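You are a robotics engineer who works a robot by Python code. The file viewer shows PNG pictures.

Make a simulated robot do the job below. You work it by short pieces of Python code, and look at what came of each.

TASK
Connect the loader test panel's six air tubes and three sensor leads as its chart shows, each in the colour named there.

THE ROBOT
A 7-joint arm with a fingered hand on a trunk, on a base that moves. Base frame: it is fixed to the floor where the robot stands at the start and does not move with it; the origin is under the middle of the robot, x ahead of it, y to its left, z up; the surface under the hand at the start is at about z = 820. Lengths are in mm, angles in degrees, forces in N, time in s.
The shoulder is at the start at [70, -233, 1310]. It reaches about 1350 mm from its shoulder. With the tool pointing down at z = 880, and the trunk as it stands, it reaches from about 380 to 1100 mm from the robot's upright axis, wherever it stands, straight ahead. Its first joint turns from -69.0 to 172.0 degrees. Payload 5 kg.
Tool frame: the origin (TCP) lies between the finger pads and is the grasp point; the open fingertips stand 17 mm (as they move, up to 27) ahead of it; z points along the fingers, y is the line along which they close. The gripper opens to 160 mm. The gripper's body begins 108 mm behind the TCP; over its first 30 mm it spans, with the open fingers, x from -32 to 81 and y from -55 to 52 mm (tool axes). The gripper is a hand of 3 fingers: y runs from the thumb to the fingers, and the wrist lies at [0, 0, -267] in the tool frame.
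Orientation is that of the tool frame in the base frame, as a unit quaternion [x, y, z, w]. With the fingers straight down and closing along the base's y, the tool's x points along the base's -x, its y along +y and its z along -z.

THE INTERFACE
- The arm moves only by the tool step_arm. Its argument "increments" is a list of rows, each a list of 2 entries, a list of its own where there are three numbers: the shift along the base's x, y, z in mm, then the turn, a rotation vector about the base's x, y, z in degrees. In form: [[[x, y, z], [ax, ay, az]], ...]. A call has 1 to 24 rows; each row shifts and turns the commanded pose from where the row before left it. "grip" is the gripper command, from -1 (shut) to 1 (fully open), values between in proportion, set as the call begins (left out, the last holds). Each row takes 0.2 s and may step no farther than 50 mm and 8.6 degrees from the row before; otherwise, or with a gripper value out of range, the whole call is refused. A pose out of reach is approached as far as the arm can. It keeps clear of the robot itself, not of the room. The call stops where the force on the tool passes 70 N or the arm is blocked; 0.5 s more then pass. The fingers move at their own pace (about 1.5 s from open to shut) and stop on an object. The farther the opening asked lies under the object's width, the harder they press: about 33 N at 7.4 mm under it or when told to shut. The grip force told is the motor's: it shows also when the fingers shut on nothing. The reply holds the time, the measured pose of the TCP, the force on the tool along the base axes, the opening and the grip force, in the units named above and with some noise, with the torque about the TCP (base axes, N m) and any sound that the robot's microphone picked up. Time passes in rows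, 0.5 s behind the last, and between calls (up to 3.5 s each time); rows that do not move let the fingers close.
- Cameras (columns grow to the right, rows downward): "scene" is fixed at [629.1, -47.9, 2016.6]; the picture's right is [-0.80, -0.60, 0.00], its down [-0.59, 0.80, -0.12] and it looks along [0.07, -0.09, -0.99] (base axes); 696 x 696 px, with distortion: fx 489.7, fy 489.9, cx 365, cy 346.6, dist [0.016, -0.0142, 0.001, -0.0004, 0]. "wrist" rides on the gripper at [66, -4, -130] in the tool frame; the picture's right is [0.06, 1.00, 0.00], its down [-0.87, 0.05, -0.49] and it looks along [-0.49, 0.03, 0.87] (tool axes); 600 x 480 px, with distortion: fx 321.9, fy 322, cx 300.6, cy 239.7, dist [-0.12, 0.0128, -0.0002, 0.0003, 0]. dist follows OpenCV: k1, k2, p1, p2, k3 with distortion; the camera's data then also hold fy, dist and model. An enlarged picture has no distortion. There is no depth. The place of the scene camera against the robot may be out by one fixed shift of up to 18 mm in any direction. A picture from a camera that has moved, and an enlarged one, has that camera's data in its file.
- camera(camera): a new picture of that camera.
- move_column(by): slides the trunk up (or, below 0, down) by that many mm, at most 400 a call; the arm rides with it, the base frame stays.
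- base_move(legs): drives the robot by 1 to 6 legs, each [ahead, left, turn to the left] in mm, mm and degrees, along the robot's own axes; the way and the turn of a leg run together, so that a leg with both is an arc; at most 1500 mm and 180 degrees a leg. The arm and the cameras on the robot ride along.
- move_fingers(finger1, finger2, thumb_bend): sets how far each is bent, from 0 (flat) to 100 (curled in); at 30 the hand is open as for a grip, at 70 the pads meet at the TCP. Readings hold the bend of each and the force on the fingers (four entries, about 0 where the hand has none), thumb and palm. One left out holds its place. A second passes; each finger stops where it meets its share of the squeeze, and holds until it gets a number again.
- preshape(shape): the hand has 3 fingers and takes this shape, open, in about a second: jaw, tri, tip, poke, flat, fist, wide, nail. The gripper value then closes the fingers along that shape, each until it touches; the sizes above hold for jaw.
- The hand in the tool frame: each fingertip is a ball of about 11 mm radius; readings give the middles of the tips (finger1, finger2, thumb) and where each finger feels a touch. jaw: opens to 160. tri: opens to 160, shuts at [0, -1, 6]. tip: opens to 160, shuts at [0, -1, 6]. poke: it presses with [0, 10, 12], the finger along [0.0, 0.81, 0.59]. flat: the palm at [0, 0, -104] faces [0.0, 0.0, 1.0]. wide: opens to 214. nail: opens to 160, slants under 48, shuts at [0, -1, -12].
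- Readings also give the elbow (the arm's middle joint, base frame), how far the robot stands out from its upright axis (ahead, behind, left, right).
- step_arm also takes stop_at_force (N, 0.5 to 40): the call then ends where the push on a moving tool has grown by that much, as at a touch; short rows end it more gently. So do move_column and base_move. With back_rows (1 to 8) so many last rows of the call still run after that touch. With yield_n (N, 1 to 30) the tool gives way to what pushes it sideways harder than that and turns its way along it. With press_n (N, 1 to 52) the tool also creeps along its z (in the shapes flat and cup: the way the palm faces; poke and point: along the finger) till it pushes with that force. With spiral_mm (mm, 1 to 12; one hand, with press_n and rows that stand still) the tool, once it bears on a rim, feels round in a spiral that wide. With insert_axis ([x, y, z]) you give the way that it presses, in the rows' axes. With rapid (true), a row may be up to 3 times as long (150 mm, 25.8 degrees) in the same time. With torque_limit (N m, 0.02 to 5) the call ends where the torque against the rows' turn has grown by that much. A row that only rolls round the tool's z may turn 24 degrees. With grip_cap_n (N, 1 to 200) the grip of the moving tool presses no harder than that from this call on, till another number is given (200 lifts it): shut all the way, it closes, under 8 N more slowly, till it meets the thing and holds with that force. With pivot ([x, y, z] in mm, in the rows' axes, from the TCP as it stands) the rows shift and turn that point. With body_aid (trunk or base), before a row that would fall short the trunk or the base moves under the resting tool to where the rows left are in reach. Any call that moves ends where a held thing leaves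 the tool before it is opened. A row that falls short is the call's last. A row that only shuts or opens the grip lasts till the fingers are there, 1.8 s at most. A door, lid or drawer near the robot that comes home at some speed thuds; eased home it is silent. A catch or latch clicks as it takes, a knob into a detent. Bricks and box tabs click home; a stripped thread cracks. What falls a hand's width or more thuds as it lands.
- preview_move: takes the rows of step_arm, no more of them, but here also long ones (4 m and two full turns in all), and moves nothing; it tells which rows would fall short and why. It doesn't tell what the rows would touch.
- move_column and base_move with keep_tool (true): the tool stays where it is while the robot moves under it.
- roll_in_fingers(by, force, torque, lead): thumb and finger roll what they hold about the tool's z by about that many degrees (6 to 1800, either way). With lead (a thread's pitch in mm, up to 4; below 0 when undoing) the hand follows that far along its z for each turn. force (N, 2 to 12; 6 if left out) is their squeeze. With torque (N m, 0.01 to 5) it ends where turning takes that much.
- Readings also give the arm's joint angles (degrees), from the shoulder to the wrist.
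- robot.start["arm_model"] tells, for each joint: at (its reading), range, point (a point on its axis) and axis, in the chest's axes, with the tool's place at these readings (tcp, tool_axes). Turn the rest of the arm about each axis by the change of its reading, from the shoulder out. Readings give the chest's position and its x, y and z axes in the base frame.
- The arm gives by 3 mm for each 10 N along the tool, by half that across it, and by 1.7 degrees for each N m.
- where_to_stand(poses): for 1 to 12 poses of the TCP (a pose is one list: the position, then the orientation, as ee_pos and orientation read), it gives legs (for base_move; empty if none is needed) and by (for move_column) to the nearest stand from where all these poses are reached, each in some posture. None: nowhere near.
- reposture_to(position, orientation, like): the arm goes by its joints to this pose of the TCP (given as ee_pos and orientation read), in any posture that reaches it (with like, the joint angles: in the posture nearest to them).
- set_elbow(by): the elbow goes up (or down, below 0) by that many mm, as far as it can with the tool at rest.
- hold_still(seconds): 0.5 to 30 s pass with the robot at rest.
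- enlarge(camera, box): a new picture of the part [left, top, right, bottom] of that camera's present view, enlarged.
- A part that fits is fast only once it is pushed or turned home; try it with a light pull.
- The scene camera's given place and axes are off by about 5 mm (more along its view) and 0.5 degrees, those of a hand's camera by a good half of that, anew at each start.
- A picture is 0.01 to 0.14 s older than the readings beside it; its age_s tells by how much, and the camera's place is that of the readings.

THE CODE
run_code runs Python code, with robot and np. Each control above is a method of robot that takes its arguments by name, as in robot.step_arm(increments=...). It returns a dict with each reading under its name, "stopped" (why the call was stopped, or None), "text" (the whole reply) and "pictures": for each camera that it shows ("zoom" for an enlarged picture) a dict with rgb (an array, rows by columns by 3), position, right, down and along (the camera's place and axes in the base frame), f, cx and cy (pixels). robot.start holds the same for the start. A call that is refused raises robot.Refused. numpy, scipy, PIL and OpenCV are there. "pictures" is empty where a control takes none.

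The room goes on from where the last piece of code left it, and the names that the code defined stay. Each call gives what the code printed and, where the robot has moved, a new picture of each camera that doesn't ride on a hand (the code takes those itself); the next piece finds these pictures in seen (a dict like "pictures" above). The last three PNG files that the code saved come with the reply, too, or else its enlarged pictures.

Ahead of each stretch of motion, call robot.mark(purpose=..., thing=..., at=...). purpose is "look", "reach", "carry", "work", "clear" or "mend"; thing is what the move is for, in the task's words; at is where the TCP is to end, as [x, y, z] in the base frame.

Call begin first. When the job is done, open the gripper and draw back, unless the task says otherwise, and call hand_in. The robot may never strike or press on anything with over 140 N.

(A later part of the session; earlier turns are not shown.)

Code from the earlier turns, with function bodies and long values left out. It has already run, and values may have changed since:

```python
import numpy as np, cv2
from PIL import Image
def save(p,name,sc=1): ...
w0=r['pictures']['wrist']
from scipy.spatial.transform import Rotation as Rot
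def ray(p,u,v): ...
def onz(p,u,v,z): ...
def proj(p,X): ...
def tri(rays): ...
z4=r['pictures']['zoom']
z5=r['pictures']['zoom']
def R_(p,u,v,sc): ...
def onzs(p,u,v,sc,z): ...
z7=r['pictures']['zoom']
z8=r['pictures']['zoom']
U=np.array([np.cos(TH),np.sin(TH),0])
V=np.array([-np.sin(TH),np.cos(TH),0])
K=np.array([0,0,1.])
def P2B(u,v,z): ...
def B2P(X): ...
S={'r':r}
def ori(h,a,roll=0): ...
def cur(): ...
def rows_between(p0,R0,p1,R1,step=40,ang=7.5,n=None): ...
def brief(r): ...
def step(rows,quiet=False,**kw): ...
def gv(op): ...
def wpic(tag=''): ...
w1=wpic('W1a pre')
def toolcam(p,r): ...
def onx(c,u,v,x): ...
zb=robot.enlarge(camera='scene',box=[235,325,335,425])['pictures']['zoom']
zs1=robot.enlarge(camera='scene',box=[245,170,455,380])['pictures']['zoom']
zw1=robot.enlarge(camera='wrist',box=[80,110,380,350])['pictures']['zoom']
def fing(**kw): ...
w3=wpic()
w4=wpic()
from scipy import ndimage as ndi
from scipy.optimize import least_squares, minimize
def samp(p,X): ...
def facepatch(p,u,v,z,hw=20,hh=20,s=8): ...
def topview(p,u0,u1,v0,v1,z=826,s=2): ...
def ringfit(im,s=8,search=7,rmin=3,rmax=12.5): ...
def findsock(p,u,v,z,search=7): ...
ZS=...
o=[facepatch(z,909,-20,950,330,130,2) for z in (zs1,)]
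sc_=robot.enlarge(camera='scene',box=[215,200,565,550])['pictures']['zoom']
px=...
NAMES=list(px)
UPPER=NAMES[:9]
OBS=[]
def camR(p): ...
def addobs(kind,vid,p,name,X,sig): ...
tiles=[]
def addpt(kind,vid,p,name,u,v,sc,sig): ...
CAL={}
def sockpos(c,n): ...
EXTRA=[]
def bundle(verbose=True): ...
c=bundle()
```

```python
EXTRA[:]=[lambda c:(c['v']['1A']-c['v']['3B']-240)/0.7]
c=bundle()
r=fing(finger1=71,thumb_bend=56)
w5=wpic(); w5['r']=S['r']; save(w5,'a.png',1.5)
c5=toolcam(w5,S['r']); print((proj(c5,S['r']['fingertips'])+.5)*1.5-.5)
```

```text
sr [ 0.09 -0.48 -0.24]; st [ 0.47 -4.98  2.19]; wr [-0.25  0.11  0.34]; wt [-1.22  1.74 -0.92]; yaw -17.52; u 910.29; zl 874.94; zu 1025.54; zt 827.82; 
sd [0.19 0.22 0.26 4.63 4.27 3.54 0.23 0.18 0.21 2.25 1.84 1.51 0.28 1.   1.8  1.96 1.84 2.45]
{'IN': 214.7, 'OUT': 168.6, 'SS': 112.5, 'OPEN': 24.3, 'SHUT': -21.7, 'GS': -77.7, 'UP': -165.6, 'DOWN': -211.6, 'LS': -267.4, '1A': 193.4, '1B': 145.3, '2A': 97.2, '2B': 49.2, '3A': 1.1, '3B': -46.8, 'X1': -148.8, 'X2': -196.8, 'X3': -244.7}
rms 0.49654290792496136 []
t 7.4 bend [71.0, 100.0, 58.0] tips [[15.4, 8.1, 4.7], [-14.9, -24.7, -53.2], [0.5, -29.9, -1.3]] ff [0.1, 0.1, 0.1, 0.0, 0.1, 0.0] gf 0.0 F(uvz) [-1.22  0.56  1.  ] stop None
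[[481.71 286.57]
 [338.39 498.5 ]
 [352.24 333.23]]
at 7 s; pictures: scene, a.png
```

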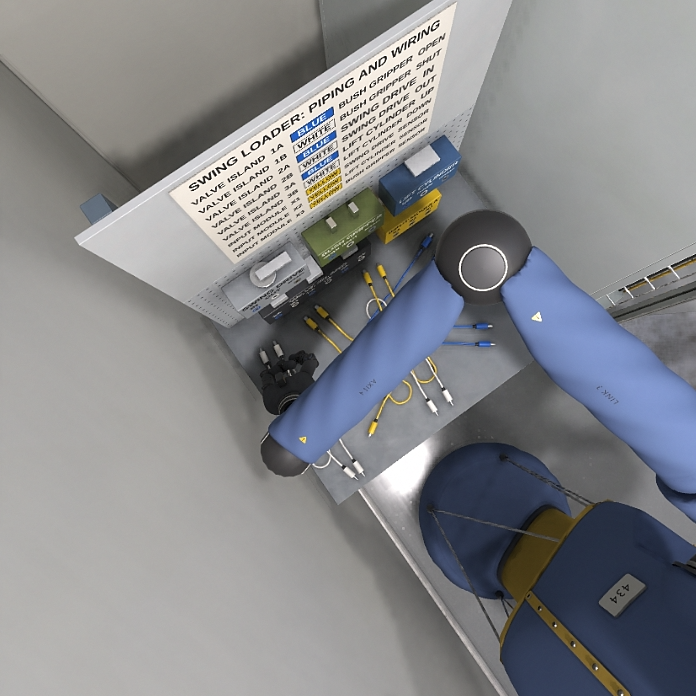

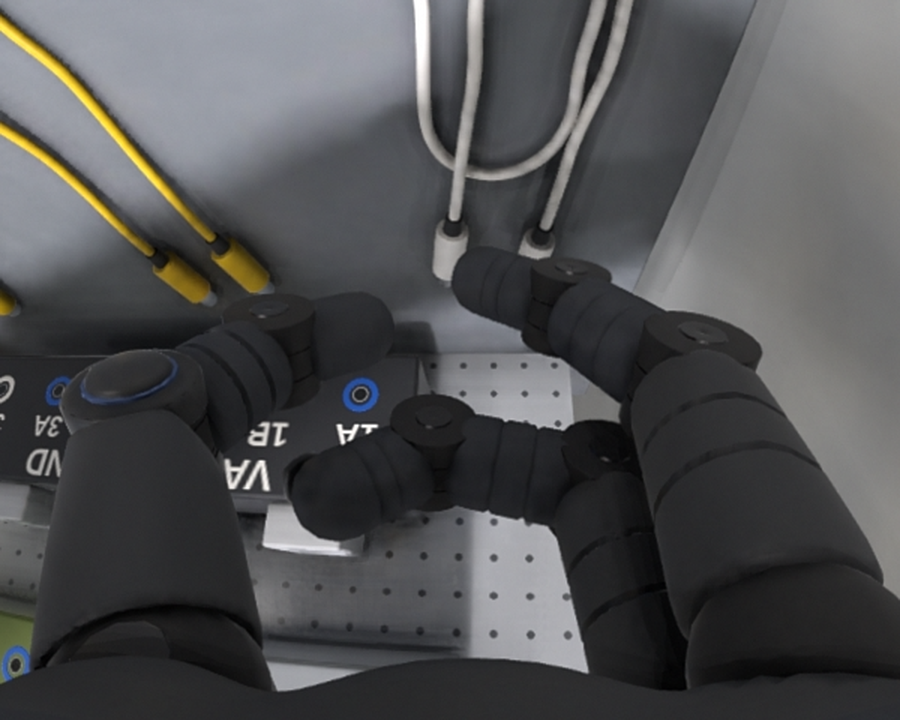

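```python
T0=np.array([0.4,-27.5,-1.7]); F0=np.array([15.4,3.5,2.5]); TILT=40
def gframe(T,F,a):
    C=(T+F)/2; e=(F-T)/np.linalg.norm(F-T); zp=K-e*e[2]; zp/=np.linalg.norm(zp); n=np.cross(zp,e)
    a=np.radians(a); p=np.cos(a)*n+np.sin(a)*zp; w=np.sin(a)*n-np.cos(a)*zp
    return C,np.stack([p,e,w],1)
GC,GM=gframe(T0,F0,TILT); print(GC,GM,np.linalg.det(GM))
def gori(h,roll=0,pitch=0,M=None):
    # roll>0 raises the finger (left) side; pitch>0 raises the pin
    M=GM if M is None else M
    return Rot.from_euler('ZYX',[h,-pitch,roll],degrees=True)*Rot.from_matrix(M.T)
def gpose(X,h,roll=0,pitch=0):
    R=gori(h,roll,pitch); return np.array(X,float)-R.apply(GC),R
def fix(p):
    q=dict(p); Rc=camR(p); k='s' if np.array(p['position'])[2]>1900 else 'w'
    q['position']=np.array(p['position'])+Rc@CAL[k+'t']; M=Rc@Rot.from_rotvec(np.radians(CAL[k+'r'])).as_matrix()
    q['right'],q['down'],q['along']=M.T; return q
def hd(h): return np.array([np.cos(np.radians(h)),np.sin(np.radians(h)),0])
X=CAL['pts']['tW1a']+18*hd(-24.6)
p1,R1=gpose(X+np.array([0,0,30])-8*hd(-24.6),-24.6,-1.7)
p0,R0=cur(); rows=rows_between(p0,R0,p1,R1,step=20,ang=6)
print(len(rows),p1,robot.preview_move(increments=rows)['text'])
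r=step(rows); print(r['fingertips'],r['text'].split('joints allow')[-1][:60])
w6=wpic(); w6['r']=S['r']; save(w6,'a.png',1.5)
z9=robot.enlarge(camera='wrist',box=[200,110,380,254])['pictures']['zoom']; save(z9,'b.png',1.6)
z10=robot.enlarge(camera='scene',box=[225,305,335,415])['pictures']['zoom']; save(z10,'c.png',1.3)
```

```text
[  7.9 -12.    0.4] [[-0.72  0.43 -0.54]
 [ 0.26  0.89  0.36]
 [ 0.64  0.12 -0.76]] 0.9999999999999998
5 [887.3  -14.57 866.52] every row is in reach
fingertips at the last pose, as now bent (base frame): [[888.0, 0.0, 858.0], [845.0, -35.0, 907.0], [867.0, -37.0, 858.0]]
t 9.0 P [850.61 251.94 866.7 ] F(uvz) [-0.68  0.83  0.  ] M [-0.01, -0.01, 0.02] open 26.8 gf 0.1 J [98.2, 11.7, -120.5, 97.5, -68.9, -35.2, 134.5] stop: None
[[15.4, 8.1, 4.7], [-14.9, -24.7, -53.2], [0.5, -29.9, -1.3]]  a turn about the tool's z of: [40.0, -320.0]
trunk travel l
at 9 s; pictures: scene, a.png, b.png, c.png
```

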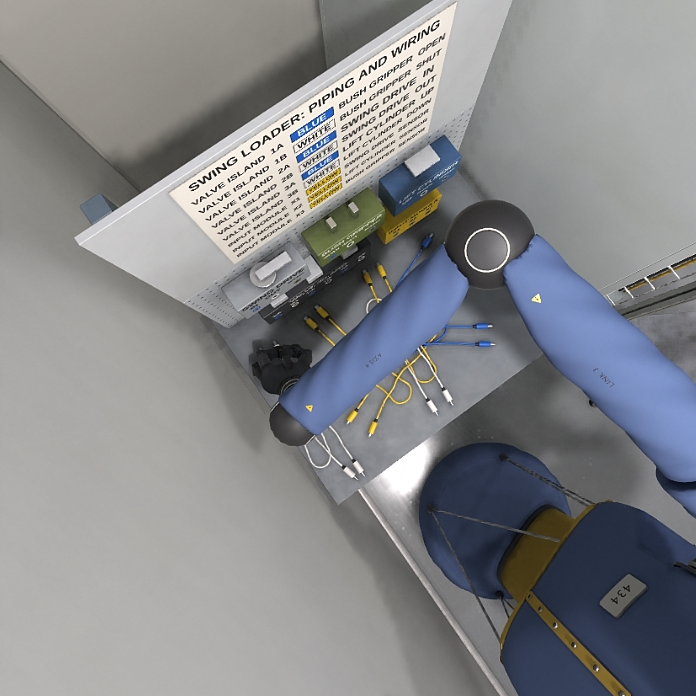

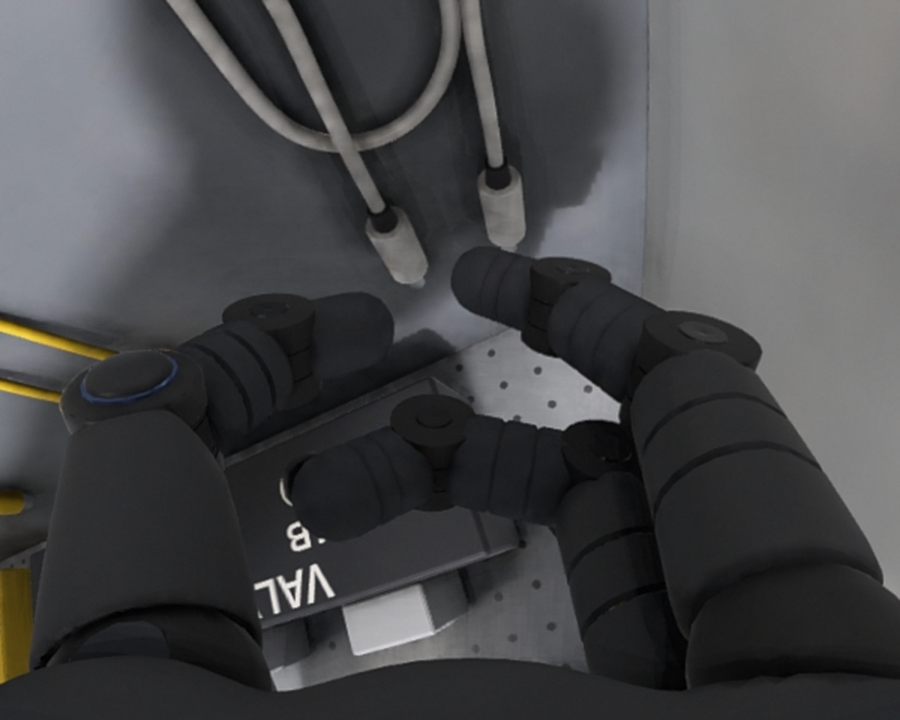

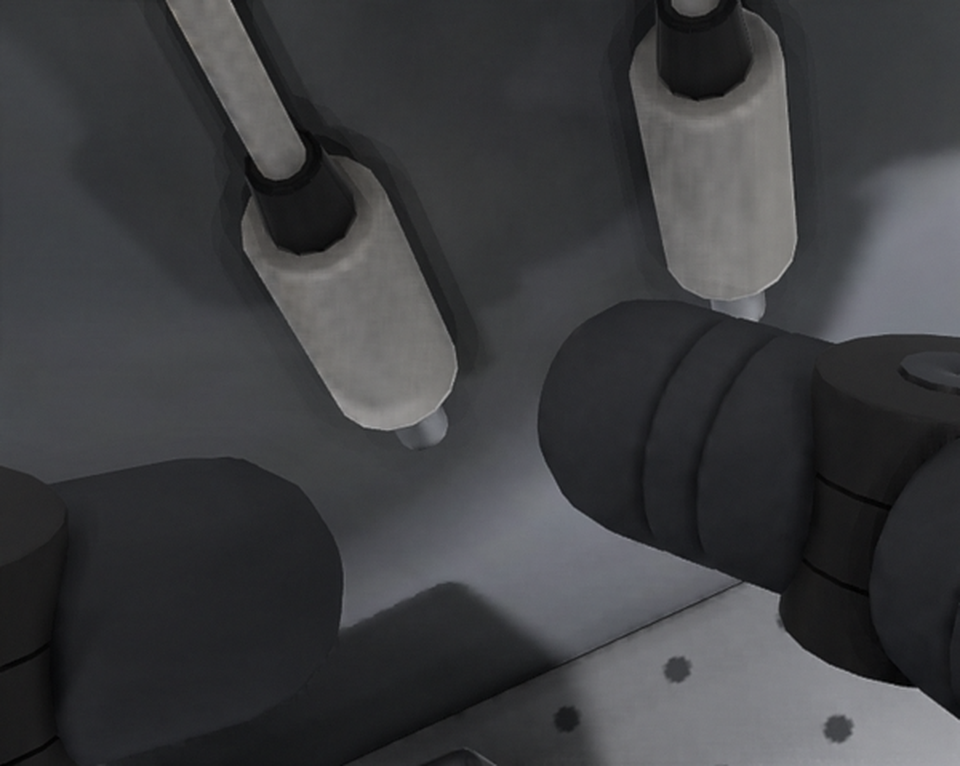

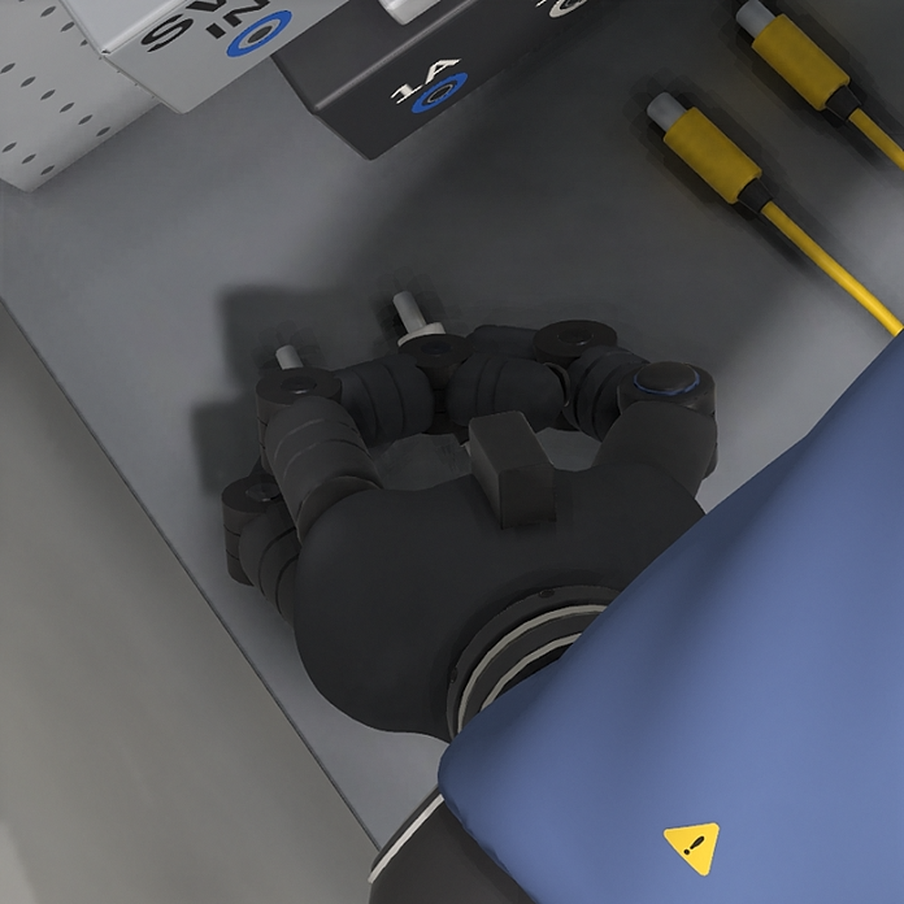

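```python
def ballfit(p,pts,sc):
    D=np.array([R_(p,u,v,sc)[1] for u,v in pts]); a=np.linalg.lstsq(D,np.ones(len(D)),rcond=None)[0]
    return a/np.linalg.norm(a),np.arccos(1/np.linalg.norm(a))
r6=w6['r']; R6=Rot.from_quat(r6['orientation']); t6=np.array(r6['ee_pos'])
BALL=[]
for nm,pts,i in (('f1',[(660,300),(620,302),(585,320),(560,347),(543,385),(539,415),(545,455),(570,503),(600,520)],0),('th',[(232,458),(270,470),(305,495),(330,530),(343,575),(341,620),(325,660),(300,692)],2)):
    d,al=ballfit(z9,pts,1.6); X=t6+R6.apply(r6['fingertips'][i]); o=np.array(z9['position']); L=np.linalg.norm(X-o)
    print(nm,'radius',L*np.sin(al),'off cam',camR(z9).T@(o+d*L-X))
    BALL.append((camR(z9).T@(X-o),camR(z9).T@d))
def ballres(c):
    Rw=Rot.from_rotvec(np.radians(c['wr'])).as_matrix(); out=[]
    for Y,d in BALL:
        y=Rw.T@(Y-c['wt']); out.append((y/np.linalg.norm(y)-d)/0.004)
    return np.concatenate(out)
EXTRA[:]=[lambda c:(c['v']['1A']-c['v']['3B']-240)/0.7,ballres]
addpt('w','w6',z9,'tW1a',282,160,1.6,.002)
addpt('w','w6',z9,'tW1b',697,2,1.6,.003); addpt('w','w0',z4,'tW1b',798,357,1.5,.002); addpt('w','w1',zw1,'tW1b',901,156,1.6,.002); addpt('s','s',zb,'tW1b',297,365,1.3,.0005)
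c=bundle(); print(c['pts'])
DIM=dict(r=6.9,L=29.,pr=3.,pl=12.,bl=8.)
def score_img(p,col):
    a=np.asarray(p['rgb']).astype(np.float32)+8
    if col=='w': return np.log(a.min(2))
    if col=='y': return np.log((a[...,0]+a[...,1])/2/a[...,2])*0.8
    if col=='b': return np.log(a[...,2]/((a[...,0]+a[...,1])/2))
def axis_of(h,pt): h,pt=np.radians([h,pt]); return np.array([np.cos(h)*np.cos(pt),np.sin(h)*np.cos(pt),np.sin(pt)])
def outline(p,A,B,r,r2=None,ns=16,na=12):
    # silhouette of a cylinder from A (rear) to B (front): pixel points and outward normals
    r2=r if r2 is None else r2
    o=np.array(p['position']); ax=(B-A)/np.linalg.norm(B-A); c=o-A; c-=ax*(c@ax); D=np.linalg.norm(c); c/=D; s=np.cross(ax,c)
    ph=np.arccos(min(r/D,1)); segs=[]
    t=np.linspace(.06,.94,ns)[:,None]
    for sg in (1,-1): segs.append(A+(B-A)*t+(r+(r2-r)*t)*(np.cos(ph)*c+sg*np.sin(ph)*s))
    for E,sgn,rr in ((A,-1,r),(B,1,r2)):
        vis=((o-E)@ax)*sgn>0
        th=(np.linspace(ph,2*np.pi-ph,na+2) if vis else np.linspace(-ph,ph,na+2))[1:-1,None]
        segs.append(E-sgn*0.25*ax+(rr-.25)*(np.cos(th)*c+np.sin(th)*s))
    cen=proj(p,(A+B)/2)[0]; Q=[];N=[]
    for g in segs:
        q=proj(p,g); tq=np.gradient(q,axis=0); n=np.stack([tq[:,1],-tq[:,0]],1); n/=np.linalg.norm(n,axis=1)[:,None]+1e-9
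        n*=np.sign(((q-cen)*n).sum(1))[:,None]; Q.append(q);N.append(n)
    return Q,N
def drawplug(p,X,ax,col='w',hw=32,size=420):
    q=proj(p,X)[0]; mmpx=np.linalg.norm(X-p['position'])/p['f']; s=size/(2*hw/mmpx)
    M=np.array([[s,0,size/2-s*q[0]],[0,s,size/2-s*q[1]]]); im=cv2.warpAffine(np.asarray(p['rgb']),M,(size,size),flags=cv2.INTER_CUBIC)
    im=(255*(im/255.)**0.7).astype(np.uint8)
    L=DIM['L']; pr,pl_=(DIM['pr'],DIM['pl']) if col!='y' else (DIM.get('ypr',4.5),DIM.get('ypl',10.))
    for A,B,rr,cc in ((X-ax*L/2,X+ax*L/2,DIM['r'],(255,0,0)),(X+ax*L/2,X+ax*(L/2+pl_),pr,(0,255,0)),(X-ax*(L/2+DIM['bl']),X-ax*L/2,3.2,(255,0,255))):
        for g in outline(p,A,B,rr)[0]:
            for a in g: cv2.circle(im,tuple(int(round(x)) for x in M@np.append(a,1)),1,cc,-1)
    return im
def edge_cost(prep,X,ax,r,L,lev):
    tot=0
    for p,G,wt in prep:
        Q,N=outline(p,X-ax*L/2,X+ax*L/2,r); q=np.vstack(Q); n=np.vstack(N)
        gx,gy=G[lev]
        g=-(ndi.map_coordinates(gx,[q[:,1],q[:,0]],order=1)*n[:,0]+ndi.map_coordinates(gy,[q[:,1],q[:,0]],order=1)*n[:,1])
        tot-=wt*np.mean(np.sign(g)*np.abs(g)**0.7)
    return tot
def prep_imgs(ps,col,X,wts=None):
    out=[]
    for i,p in enumerate(ps):
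        a=score_img(p,col); mmpx=np.linalg.norm(X-p['position'])/p['f']; G=[]
        for smm in (2.0,0.8,0.3):
            sg=max(smm/mmpx,0.8); G.append((ndi.gaussian_filter(a,sg,order=(0,1))*sg,ndi.gaussian_filter(a,sg,order=(1,0))*sg))
        out.append((p,G,1 if wts is None else wts[i]))
    return out
def nm(f,x0,st):
    x0=np.array(x0,float); return minimize(f,x0,method='Nelder-Mead',options=dict(initial_simplex=np.vstack([x0,x0+np.diag(st)]),xatol=.02,fatol=1e-5,maxiter=900)).x
ps=[fix(p) for p in (z4,zw1,z9,zb)]
X=c['pts']['tW1a']+22.5*hd(-24.6); pr_=prep_imgs(ps,'w',X); x=[*X,-24.6,0,6.9,29]
for lev in (1,2,2):
    x=nm(lambda x:edge_cost(pr_,x[:3],axis_of(x[3],x[4]),x[5],x[6],lev),x,[.7,.7,.7,2,2,.3,1]); print(x)
Image.fromarray(np.hstack([drawplug(p,x[:3],axis_of(x[3],x[4])) for p in ps])).save('a.png')
```

```text
f1 radius 9.908304050878437 off cam [ 1.52 -4.33 -0.74]
th radius 11.648225878992685 off cam [ 2.05 -3.56  0.25]
sr [ 0.25 -0.34 -0.34]; st [-2.75 -2.53  3.02]; wr [0.06 0.16 0.28]; wt [-1.75  3.92 -0.25]; yaw -17.38; u 911.14; zl 875.09; zu 1025.25; zt 828.0; 
sd [0.18 0.2  0.25 4.22 3.9  3.22 0.19 0.17 0.2  0.61 0.72 1.21 0.26 0.86 0.92 1.27 0.91 1.11]
{'IN': 215.3, 'OUT': 169.2, 'SS': 113.1, 'OPEN': 25.0, 'SHUT': -21.1, 'GS': -77.1, 'UP': -165.1, 'DOWN': -211.2, 'LS': -267.2, '1A': 193.4, '1B': 145.4, '2A': 97.4, '2B': 49.3, '3A': 1.2, '3B': -46.6, 'X1': -148.7, 'X2': -196.8, 'X3': -244.8}
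rms 0.6295876790837068 []
{'tB1a': array([689.47, -64.27, 828.  ]), 'tB1b': array([725.  , -78.01, 828.  ]), 'tW1a': array([867.14, -13.95, 828.  ]), 'tW1b': array([885.24,  19.93, 828.  ]), 'tY1a': array([ 836.15, -160.42,  828.  ]), 'tY1b': array([ 840.12, -122.2 ,  828.  ]), 'tY3a': array([ 803.77, -289.02,  828.  ]), 'tY3b': array([ 785.26, -323.9 ,  828.  ])}
[887.9  -24.37 826.38 -26.59   1.36   7.01  27.08]
[888.06 -24.41 826.2  -26.51  -1.42   7.06  26.74]
[888.05 -24.41 826.2  -26.54  -1.33   7.06  26.74]
at 9 s; pictures: a.png
```

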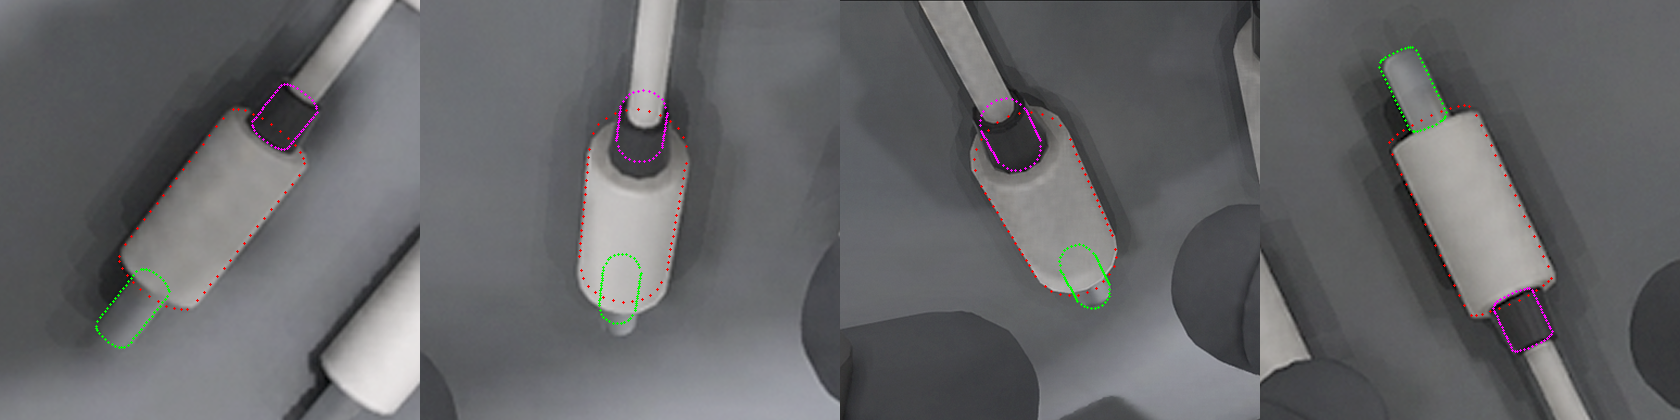

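```python
DIM.update(r=7.0,L=27.2,bl=7.)
def tips(r=None):
    r=r or S['r']; return np.array(r['ee_pos'])+Rot.from_quat(r['orientation']).apply(r['fingertips'])
h=-26.5; Xp=np.array([888.05,-24.4,826.5]); G=Xp-5.5*hd(h)
p0,R0=cur()
pa,Ra=gpose([G[0],G[1],845],h,-1.0); pb,Rb=gpose([G[0],G[1],835],h,-1.0)
r=step(rows_between(p0,R0,pa,Ra,n=2)+rows_between(pa,Ra,pb,Rb,n=2)); print(tips(),r['finger forces'])
r=step([[[0,0,-1],[0,0,0]]]*7,stop_at_force=2.5); print(r['text']); print(tips())
z11=robot.enlarge(camera='wrist',box=[190,130,370,274])['pictures']['zoom']; save(z11,'b.png',1.6)
w7=wpic(); w7['r']=S['r']; save(w7,'a.png',1.5)
```

```text
t 10.3 P [860.32 250.39 844.5 ] F(uvz) [0.51 0.05 1.2 ] M [0.02, 0.01, 0.01] open 26.8 gf 0.2 J [96.3, 11.4, -120.8, 95.4, -68.1, -36.5, 135.1] stop: None
[[896.8   -4.42 835.33]
 [853.94 -37.35 884.57]
 [875.74 -39.89 834.81]] [0.0, 0.0, 0.0, 0.0, 0.0, 0.0]
t 11.4 P [858.2  252.14 841.6 ] F(uvz) [-1.01 -0.11  1.8 ] M [0.02, 0.01, -0.01] open 25.7 gf 0.9 J [96.1, 11.4, -120.8, 95.2, -68.0, -36.5, 134.9] stop: stopped in row 3: the force on the tool changed by as much as was asked; the commanded pose now lies on the row's line, as far along as the tool got
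clock: 11.4
ee_pos: [894.3, -17.6, 841.6]
orientation: [0.392, 0.853, 0.047, 0.342]
contact_force: [-1.0, 0.2, 1.8]
moment: [0.02, 0.01, -0.01]
opening: 25.7
grip_force: 0.9
shape: fingers
bend: [71.0, 100.0, 58.0]
finger forces: [0.4, 0.1, 0.1, 0.1, 0.5, 0.0]
fingertips: [[15.2, 8.2, 4.1], [-14.9, -24.7, -53.2], [0.5, -29.9, -1.3]]
touch: [[21.2, 4.8, 16.9], -, [6.9, -34.7, 7.9]]
joint angles: [96.1, 11.4, -120.8, 95.2, -68.0, -36.5, 134.9]
elbow: [627.1, -308.7, 1352.6]
joints allow a turn about the tool's z of: [40.0, -320.0]
trunk travel left (down, up): [-702.0, 238.0]
robot x, y, heading: [1.1, 0.8, -0.1]
stands out: [918.0, 280.0, 280.0, 402.0]
chest position: [7.6, -2.3, 1311.0]
chest axes: [[1.0, 0.0, -0.0052], [0.0, 1.0, 0.0021], [0.0052, -0.0021, 1.0]]
stopped in row 3: the force on the tool changed by as much as was asked; the commanded pose now lies on the row's line, as far along as the tool got
[[895.08  -2.08 833.03]
 [852.44 -35.05 881.67]
 [874.24 -37.59 831.91]]
at 12 s; pictures: scene, b.png, a.png
```

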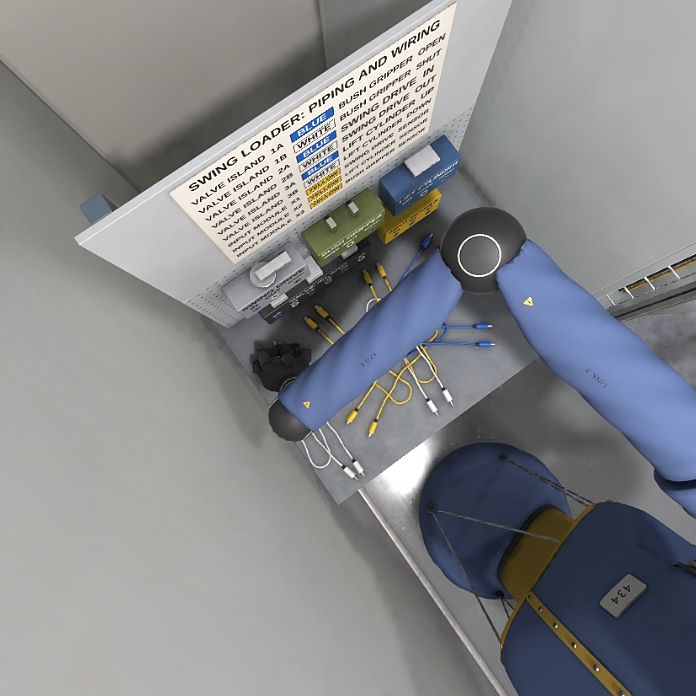

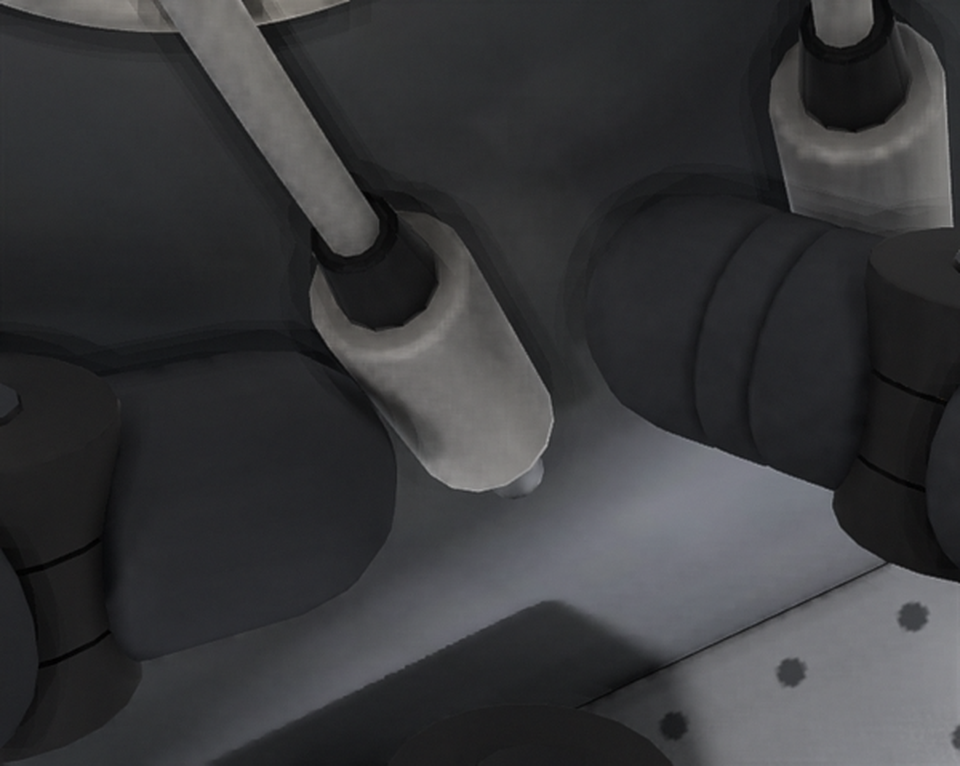

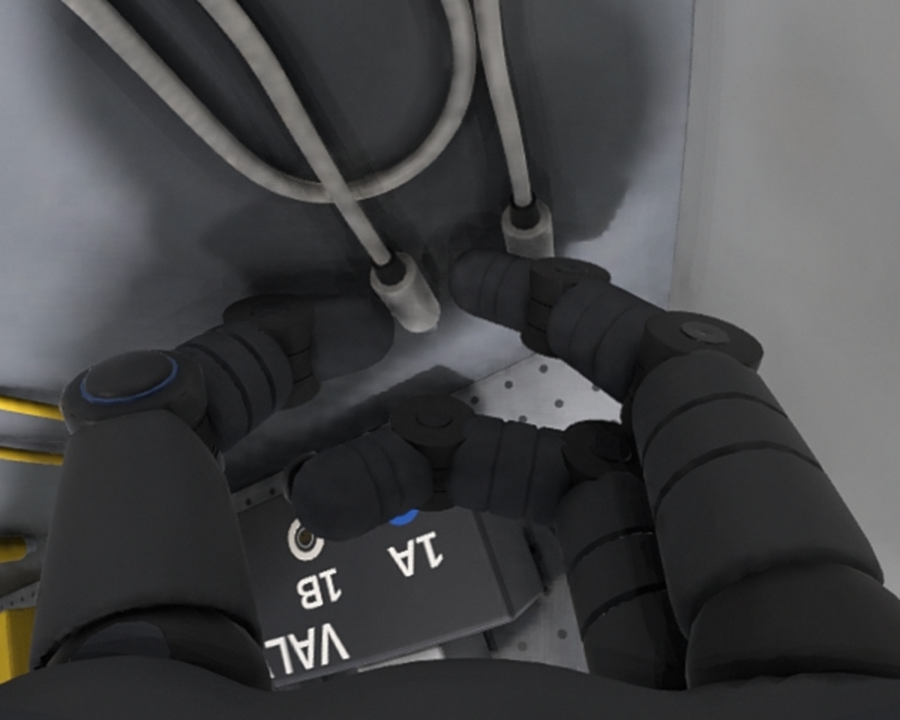

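```python
print(B2P(pb))
r=fing(finger1=79,thumb_bend=60); print(r['text']); print(tips())
z12=robot.enlarge(camera='wrist',box=[190,130,370,274])['pictures']['zoom']; save(z12,'b.png',1.6)
```

```text
[858.53 250.6  843.79]
t 12.5 bend [74.0, 100.0, 60.0] tips [[14.9, 0.7, 0.5], [-14.9, -24.7, -53.2], [-0.2, -22.4, -3.8]] ff [8.7, 0.0, 0.0, 0.0, 9.0, 0.0] gf 9.3 F(uvz) [-0.08 -0.76  0.4 ] stop None
clock: 12.5
ee_pos: [893.9, -18.3, 842.4]
orientation: [0.392, 0.853, 0.047, 0.342]
contact_force: [-0.3, -0.7, 0.4]
mean force: [0.37, -0.01, 0.69]
moment: [-0.02, -0.01, -0.03]
opening: 13.6
grip_force: 9.3
shape: fingers
bend: [74.0, 100.0, 60.0]
finger forces: [8.7, 0.0, 0.0, 0.0, 9.0, 0.0]
fingertips: [[14.9, 0.7, 0.5], [-14.9, -24.7, -53.2], [-0.2, -22.4, -3.8]]
touch: [[11.4, -5.9, 4.6], -, [7.5, -18.5, 8.4]]
joint angles: [96.1, 11.4, -120.8, 95.3, -68.1, -36.6, 135.0]
elbow: [627.1, -308.7, 1352.6]
trunk travel left (down, up): [-702.0, 238.0]
robot x, y, heading: [1.1, 0.8, -0.1]
stands out: [916.0, 280.0, 280.0, 402.0]
chest position: [7.7, -2.3, 1311.0]
chest axes: [[1.0, 0.0, -0.0053], [0.0, 1.0, 0.0021], [0.0053, -0.0021, 1.0]]
[[887.82  -7.47 834.12]
 [852.04 -35.75 882.47]
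 [877.38 -33.15 837.61]]
at 13 s; pictures: scene, b.png
```

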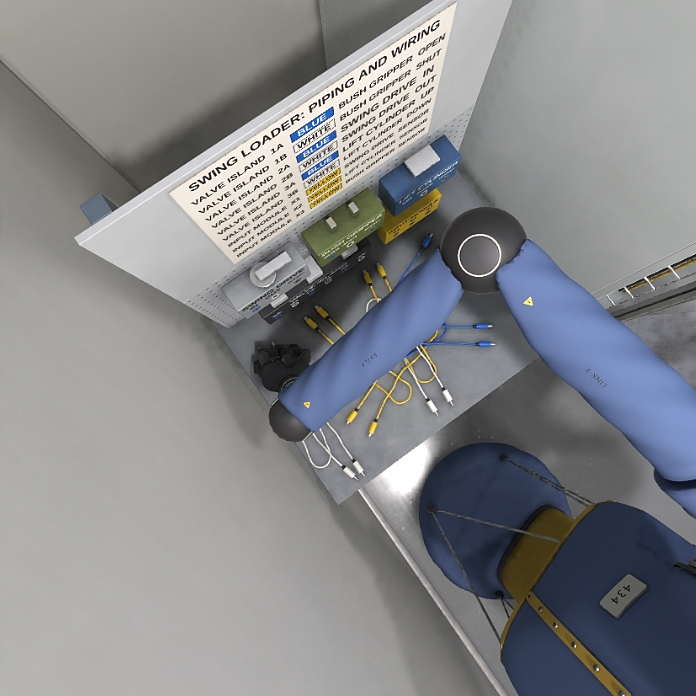

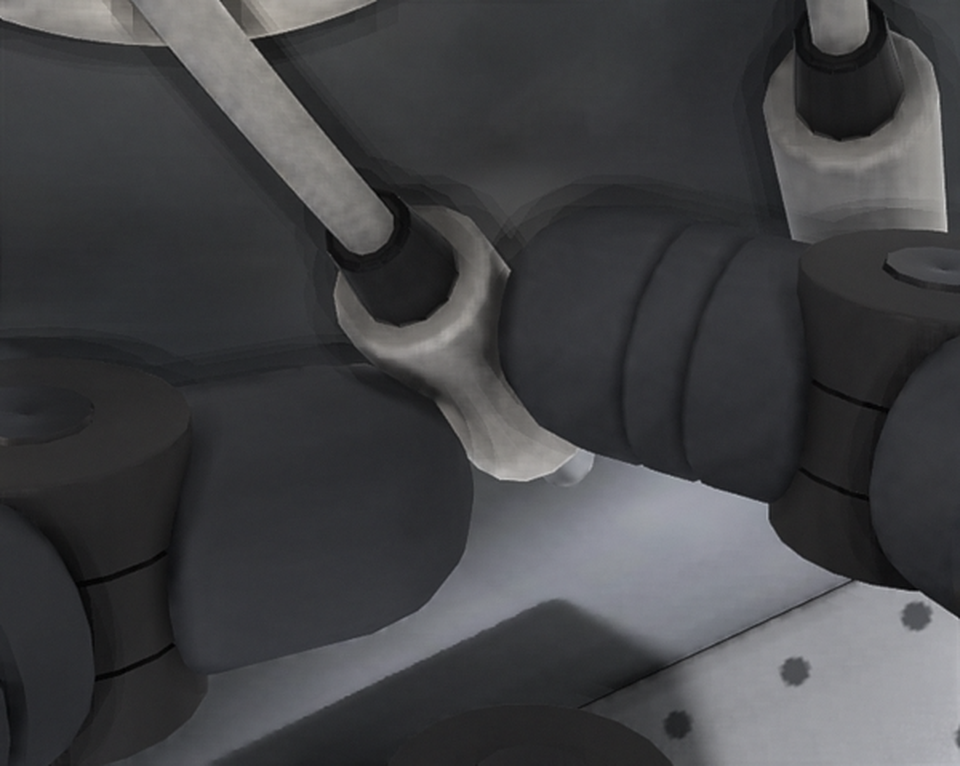

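```python
robot.mark(purpose='mend',thing='white air tube plug',at=[894,-18,841])
r=fing(finger1=71,thumb_bend=56); print(tips())
r=step([[[0.3,-0.5,-1.5],[0,0,0]]]); print(tips(),r['finger forces'],r.get('touch'))
z13=robot.enlarge(camera='wrist',box=[190,130,370,274])['pictures']['zoom']; save(z13,'a.png',1.6)
```

```text
t 13.8 bend [72.0, 100.0, 55.0] tips [[15.2, 5.5, 4.6], [-14.9, -24.7, -53.2], [0.0, -29.9, -4.4]] ff [0.0, 0.0, 0.0, 0.0, 0.0, 0.0] gf 0.0 F(uvz) [-0.04 -0.54  0.1 ] stop None
[[893.18  -4.63 832.71]
 [851.94 -35.65 882.67]
 [872.05 -37.96 835.54]]
t 14.4 P [858.13 251.38 842.3 ] F(uvz) [-0.53 -1.64  2.4 ] M [0.01, 0.02, 0.04] open 28.2 gf 1.7 J [96.1, 11.4, -120.7, 95.3, -68.0, -36.6, 134.9] stop: None
[[896.35  -2.05 834.08]
 [852.12 -35.84 882.3 ]
 [872.26 -38.06 835.19]] [2.6, 0.0, 0.0, 0.1, 0.0, 0.1] [[20.7, 7.2, 17.5], None, None]
at 14 s; pictures: scene, a.png
```

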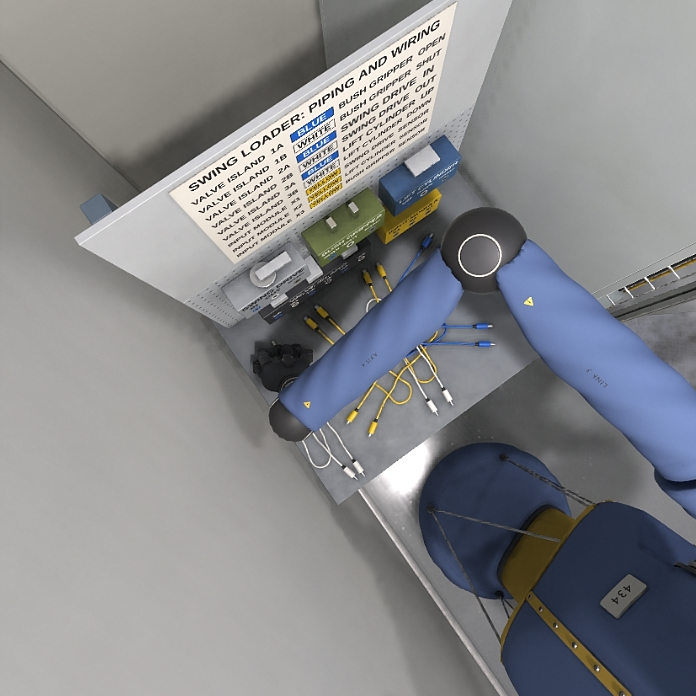

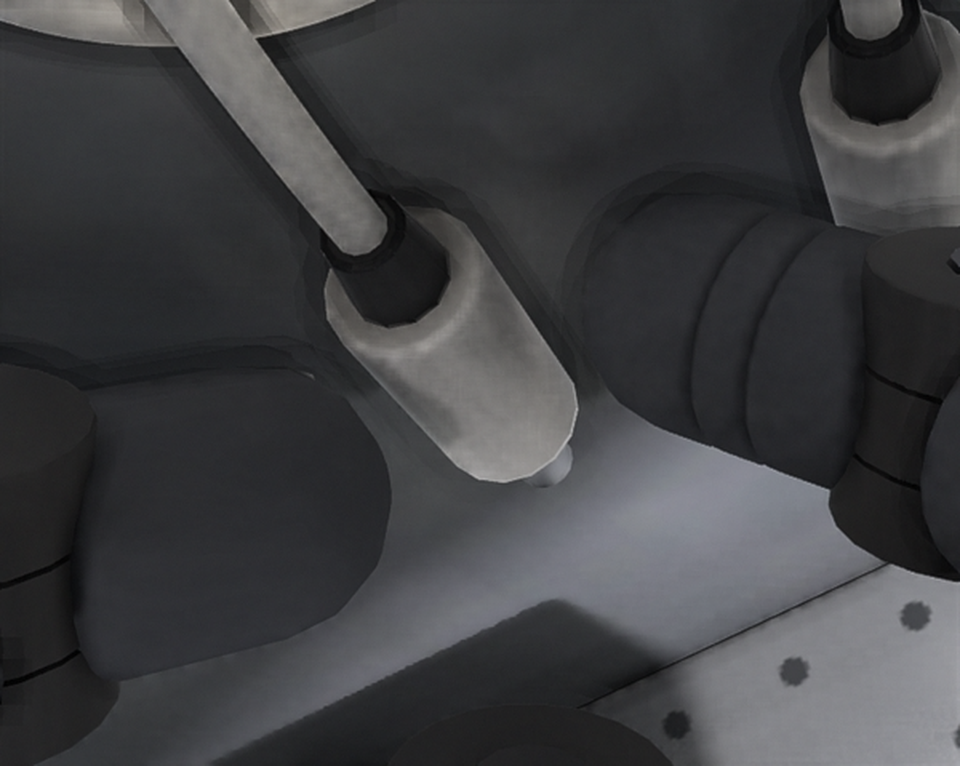

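```python
pv=(tips()[0]-cur()[0]).tolist()
r=step([[[0,0,0.2],(hd(h)*2.0).tolist()]]*2,pivot=pv); print(tips(),r['finger forces'],r.get('touch'),r['fingertips'])
r=fing(finger1=80); print(tips(),r.get('touch'))
z13=robot.enlarge(camera='wrist',box=[190,130,370,274])['pictures']['zoom']; save(z13,'a.png',1.6)
```

```text
t 15.3 P [859.92 251.   842.1 ] F(uvz) [1.75 0.76 3.5 ] M [0.06, -0.04, -0.01] open 24.7 gf 1.9 J [95.7, 13.4, -120.6, 97.0, -64.8, -39.5, 135.2] stop: None
[[895.14  -4.86 834.06]
 [852.28 -39.05 879.41]
 [874.12 -38.42 833.01]] [4.0, 0.0, 0.0, 0.0, 0.1, 0.0] [[20.3, 2.4, 16.2], None, None] [[14.9, 5.9, 3.7], [-14.9, -24.7, -53.2], [0.0, -29.9, -4.4]]
t 16.4 bend [78.0, 100.0, 54.0] tips [[15.1, -5.7, -6.6], [-14.9, -24.7, -53.2], [0.1, -30.9, -6.7]] ff [7.8, 0.0, 0.0, 0.1, 9.6, 0.1] gf 8.5 F(uvz) [ 0.63 -0.01  3.6 ] stop None
[[880.12 -13.   836.5 ]
 [851.44 -41.07 879.17]
 [870.98 -40.75 833.97]] [[10.4, -12.9, 3.2], None, [5.6, -27.3, 0.1]]
at 16 s; pictures: scene, a.png
```

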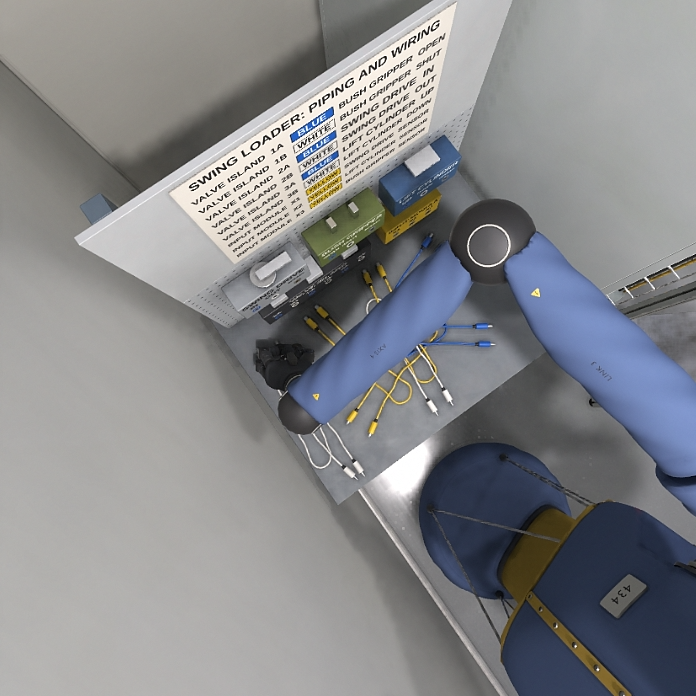

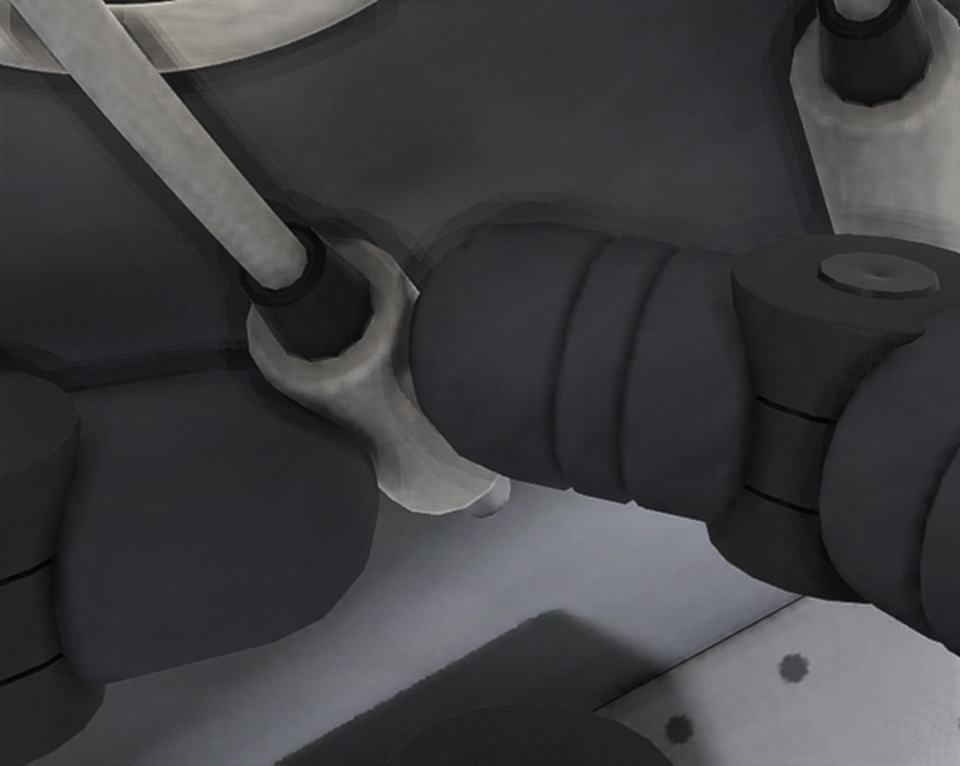

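```python
robot.mark(purpose='carry',thing='white air tube plug',at=[890,-20,846])
r=step([[[0,0,2],[0,0,0]]]*2); print(tips(),r['finger forces'],r.get('touch'),r['fingertips'])
z14=robot.enlarge(camera='wrist',box=[190,130,370,274])['pictures']['zoom']; save(z14,'a.png',1.6); r14=r
r=fing(thumb_bend=60); print(tips(),r.get('touch'))
z15=robot.enlarge(camera='wrist',box=[190,130,370,274])['pictures']['zoom']; save(z15,'b.png',1.6); r15=r
```

```text
t 17.3 P [858.43 248.75 843.8 ] F(uvz) [-0.16 -0.16  1.7 ] M [-0.02, 0.02, -0.02] open 12.7 gf 2.6 J [95.9, 13.6, -120.4, 97.4, -65.2, -39.4, 135.3] stop: None
[[874.7  -13.52 840.5 ]
 [850.32 -40.63 881.33]
 [870.77 -40.4  834.92]] [3.0, 0.0, 0.0, 0.1, 2.7, 0.0] [[11.8, -16.3, -1.1], None, [7.2, -25.9, 3.6]] [[15.4, -8.2, -10.7], [-14.9, -24.7, -53.2], [0.3, -30.8, -5.2]]
t 18.8 bend [80.0, 100.0, 62.0] tips [[14.7, -7.8, -10.8], [-14.9, -24.7, -53.2], [1.2, -20.8, -1.8]] ff [11.4, 0.1, 0.1, 0.1, 7.5, 0.0] gf 9.7 F(uvz) [1.77 0.03 8.2 ] stop None
[[874.69 -12.95 844.6 ]
 [849.82 -39.83 884.83]
 [878.31 -32.78 839.5 ]] [[14.6, -16.0, -1.6], None, [8.4, -16.8, 3.9]]
at 19 s; pictures: scene, a.png, b.png
```

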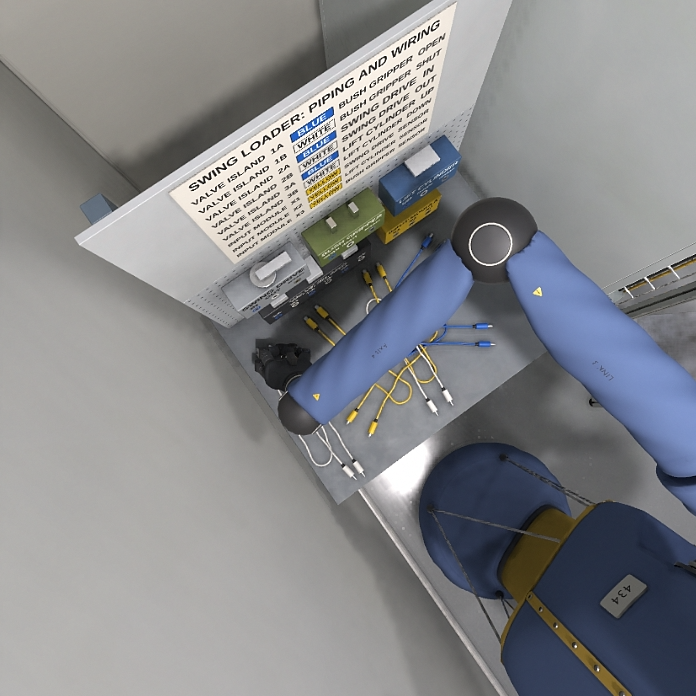

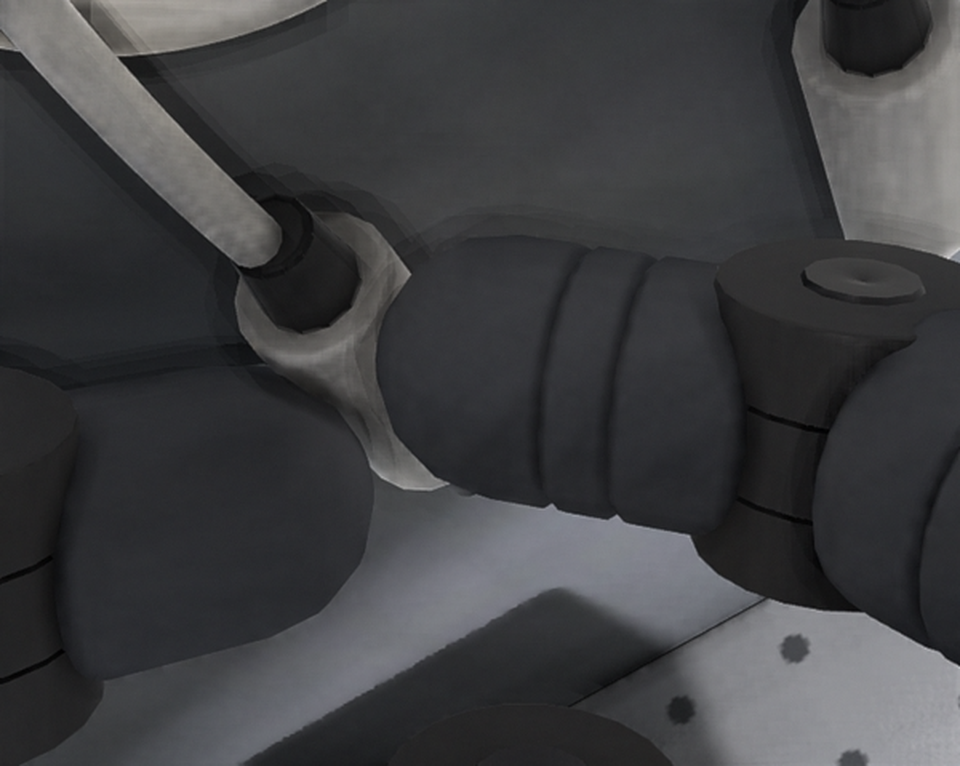

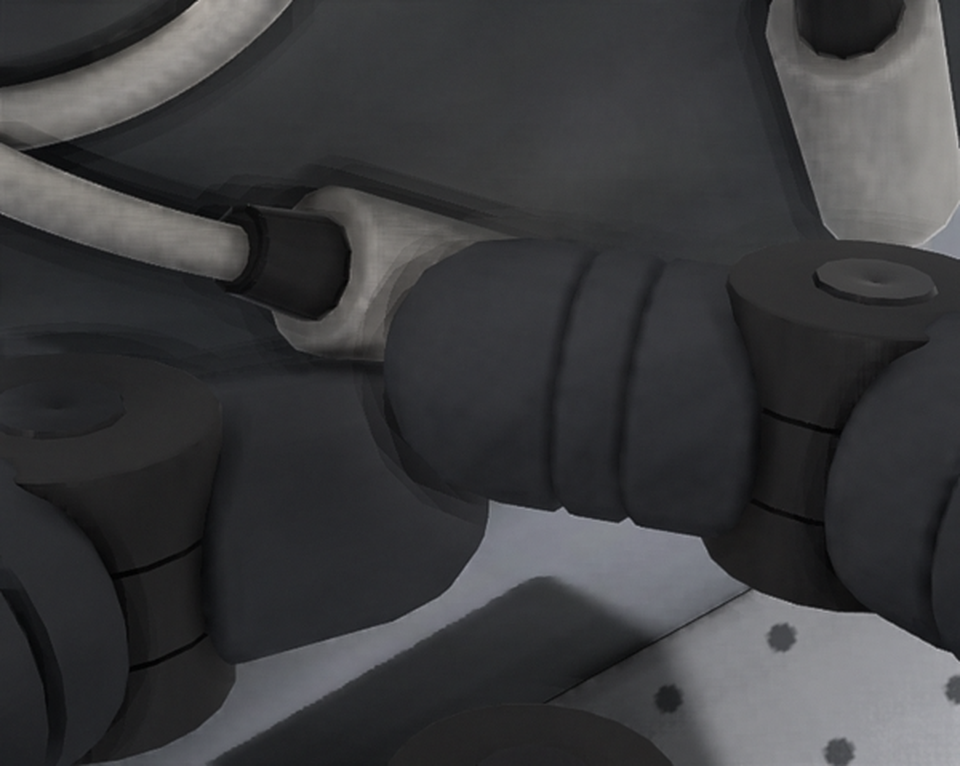

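```python
robot.mark(purpose='mend',thing='white air tube plug',at=[885,-15,872])
r=step([[[-1,0.5,8],[0,0,0]]]*3); print(tips(),r['finger forces'],r.get('touch'),r['fingertips'])
r=fing(finger1=62,thumb_bend=62); print(tips(),r.get('touch'))
w8=wpic(); w8['r']=S['r']; save(w8,'a.png',1.5)
z16=robot.enlarge(camera='wrist',box=[170,100,410,292])['pictures']['zoom']; save(z16,'b.png',1.6)
z17=robot.enlarge(camera='scene',box=[225,305,335,415])['pictures']['zoom']; save(z17,'c.png',1.3)
```

```text
t 19.7 P [858.46 248.65 852.4 ] F(uvz) [ 0.53 -0.36 -0.7 ] M [0.0, -0.01, -0.01] open 5.5 gf 0.0 J [96.1, 13.8, -119.7, 97.8, -66.1, -39.3, 135.5] stop: stopped in row 3: the held thing left the tool; the commanded pose is now the measured one
[[875.   -14.73 848.24]
 [850.32 -40.73 889.93]
 [879.86 -33.89 845.54]] [0.0, 0.1, 0.1, 0.1, 0.1, 0.0] None [[14.9, -9.1, -9.7], [-14.9, -24.7, -53.2], [0.1, -19.9, -1.8]]
t 20.6 bend [63.0, 100.0, 63.0] tips [[15.5, 24.8, 6.4], [-14.9, -24.7, -53.2], [0.6, -17.8, -3.2]] ff [0.0, 0.0, 0.0, 0.0, 0.1, 0.0] gf 0.0 F(uvz) [ 0.54 -0.04  0.  ] stop None
[[907.     6.33 849.54]
 [851.02 -40.33 889.73]
 [880.75 -31.53 846.99]] None
at 21 s; pictures: scene, a.png, b.png, c.png
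```

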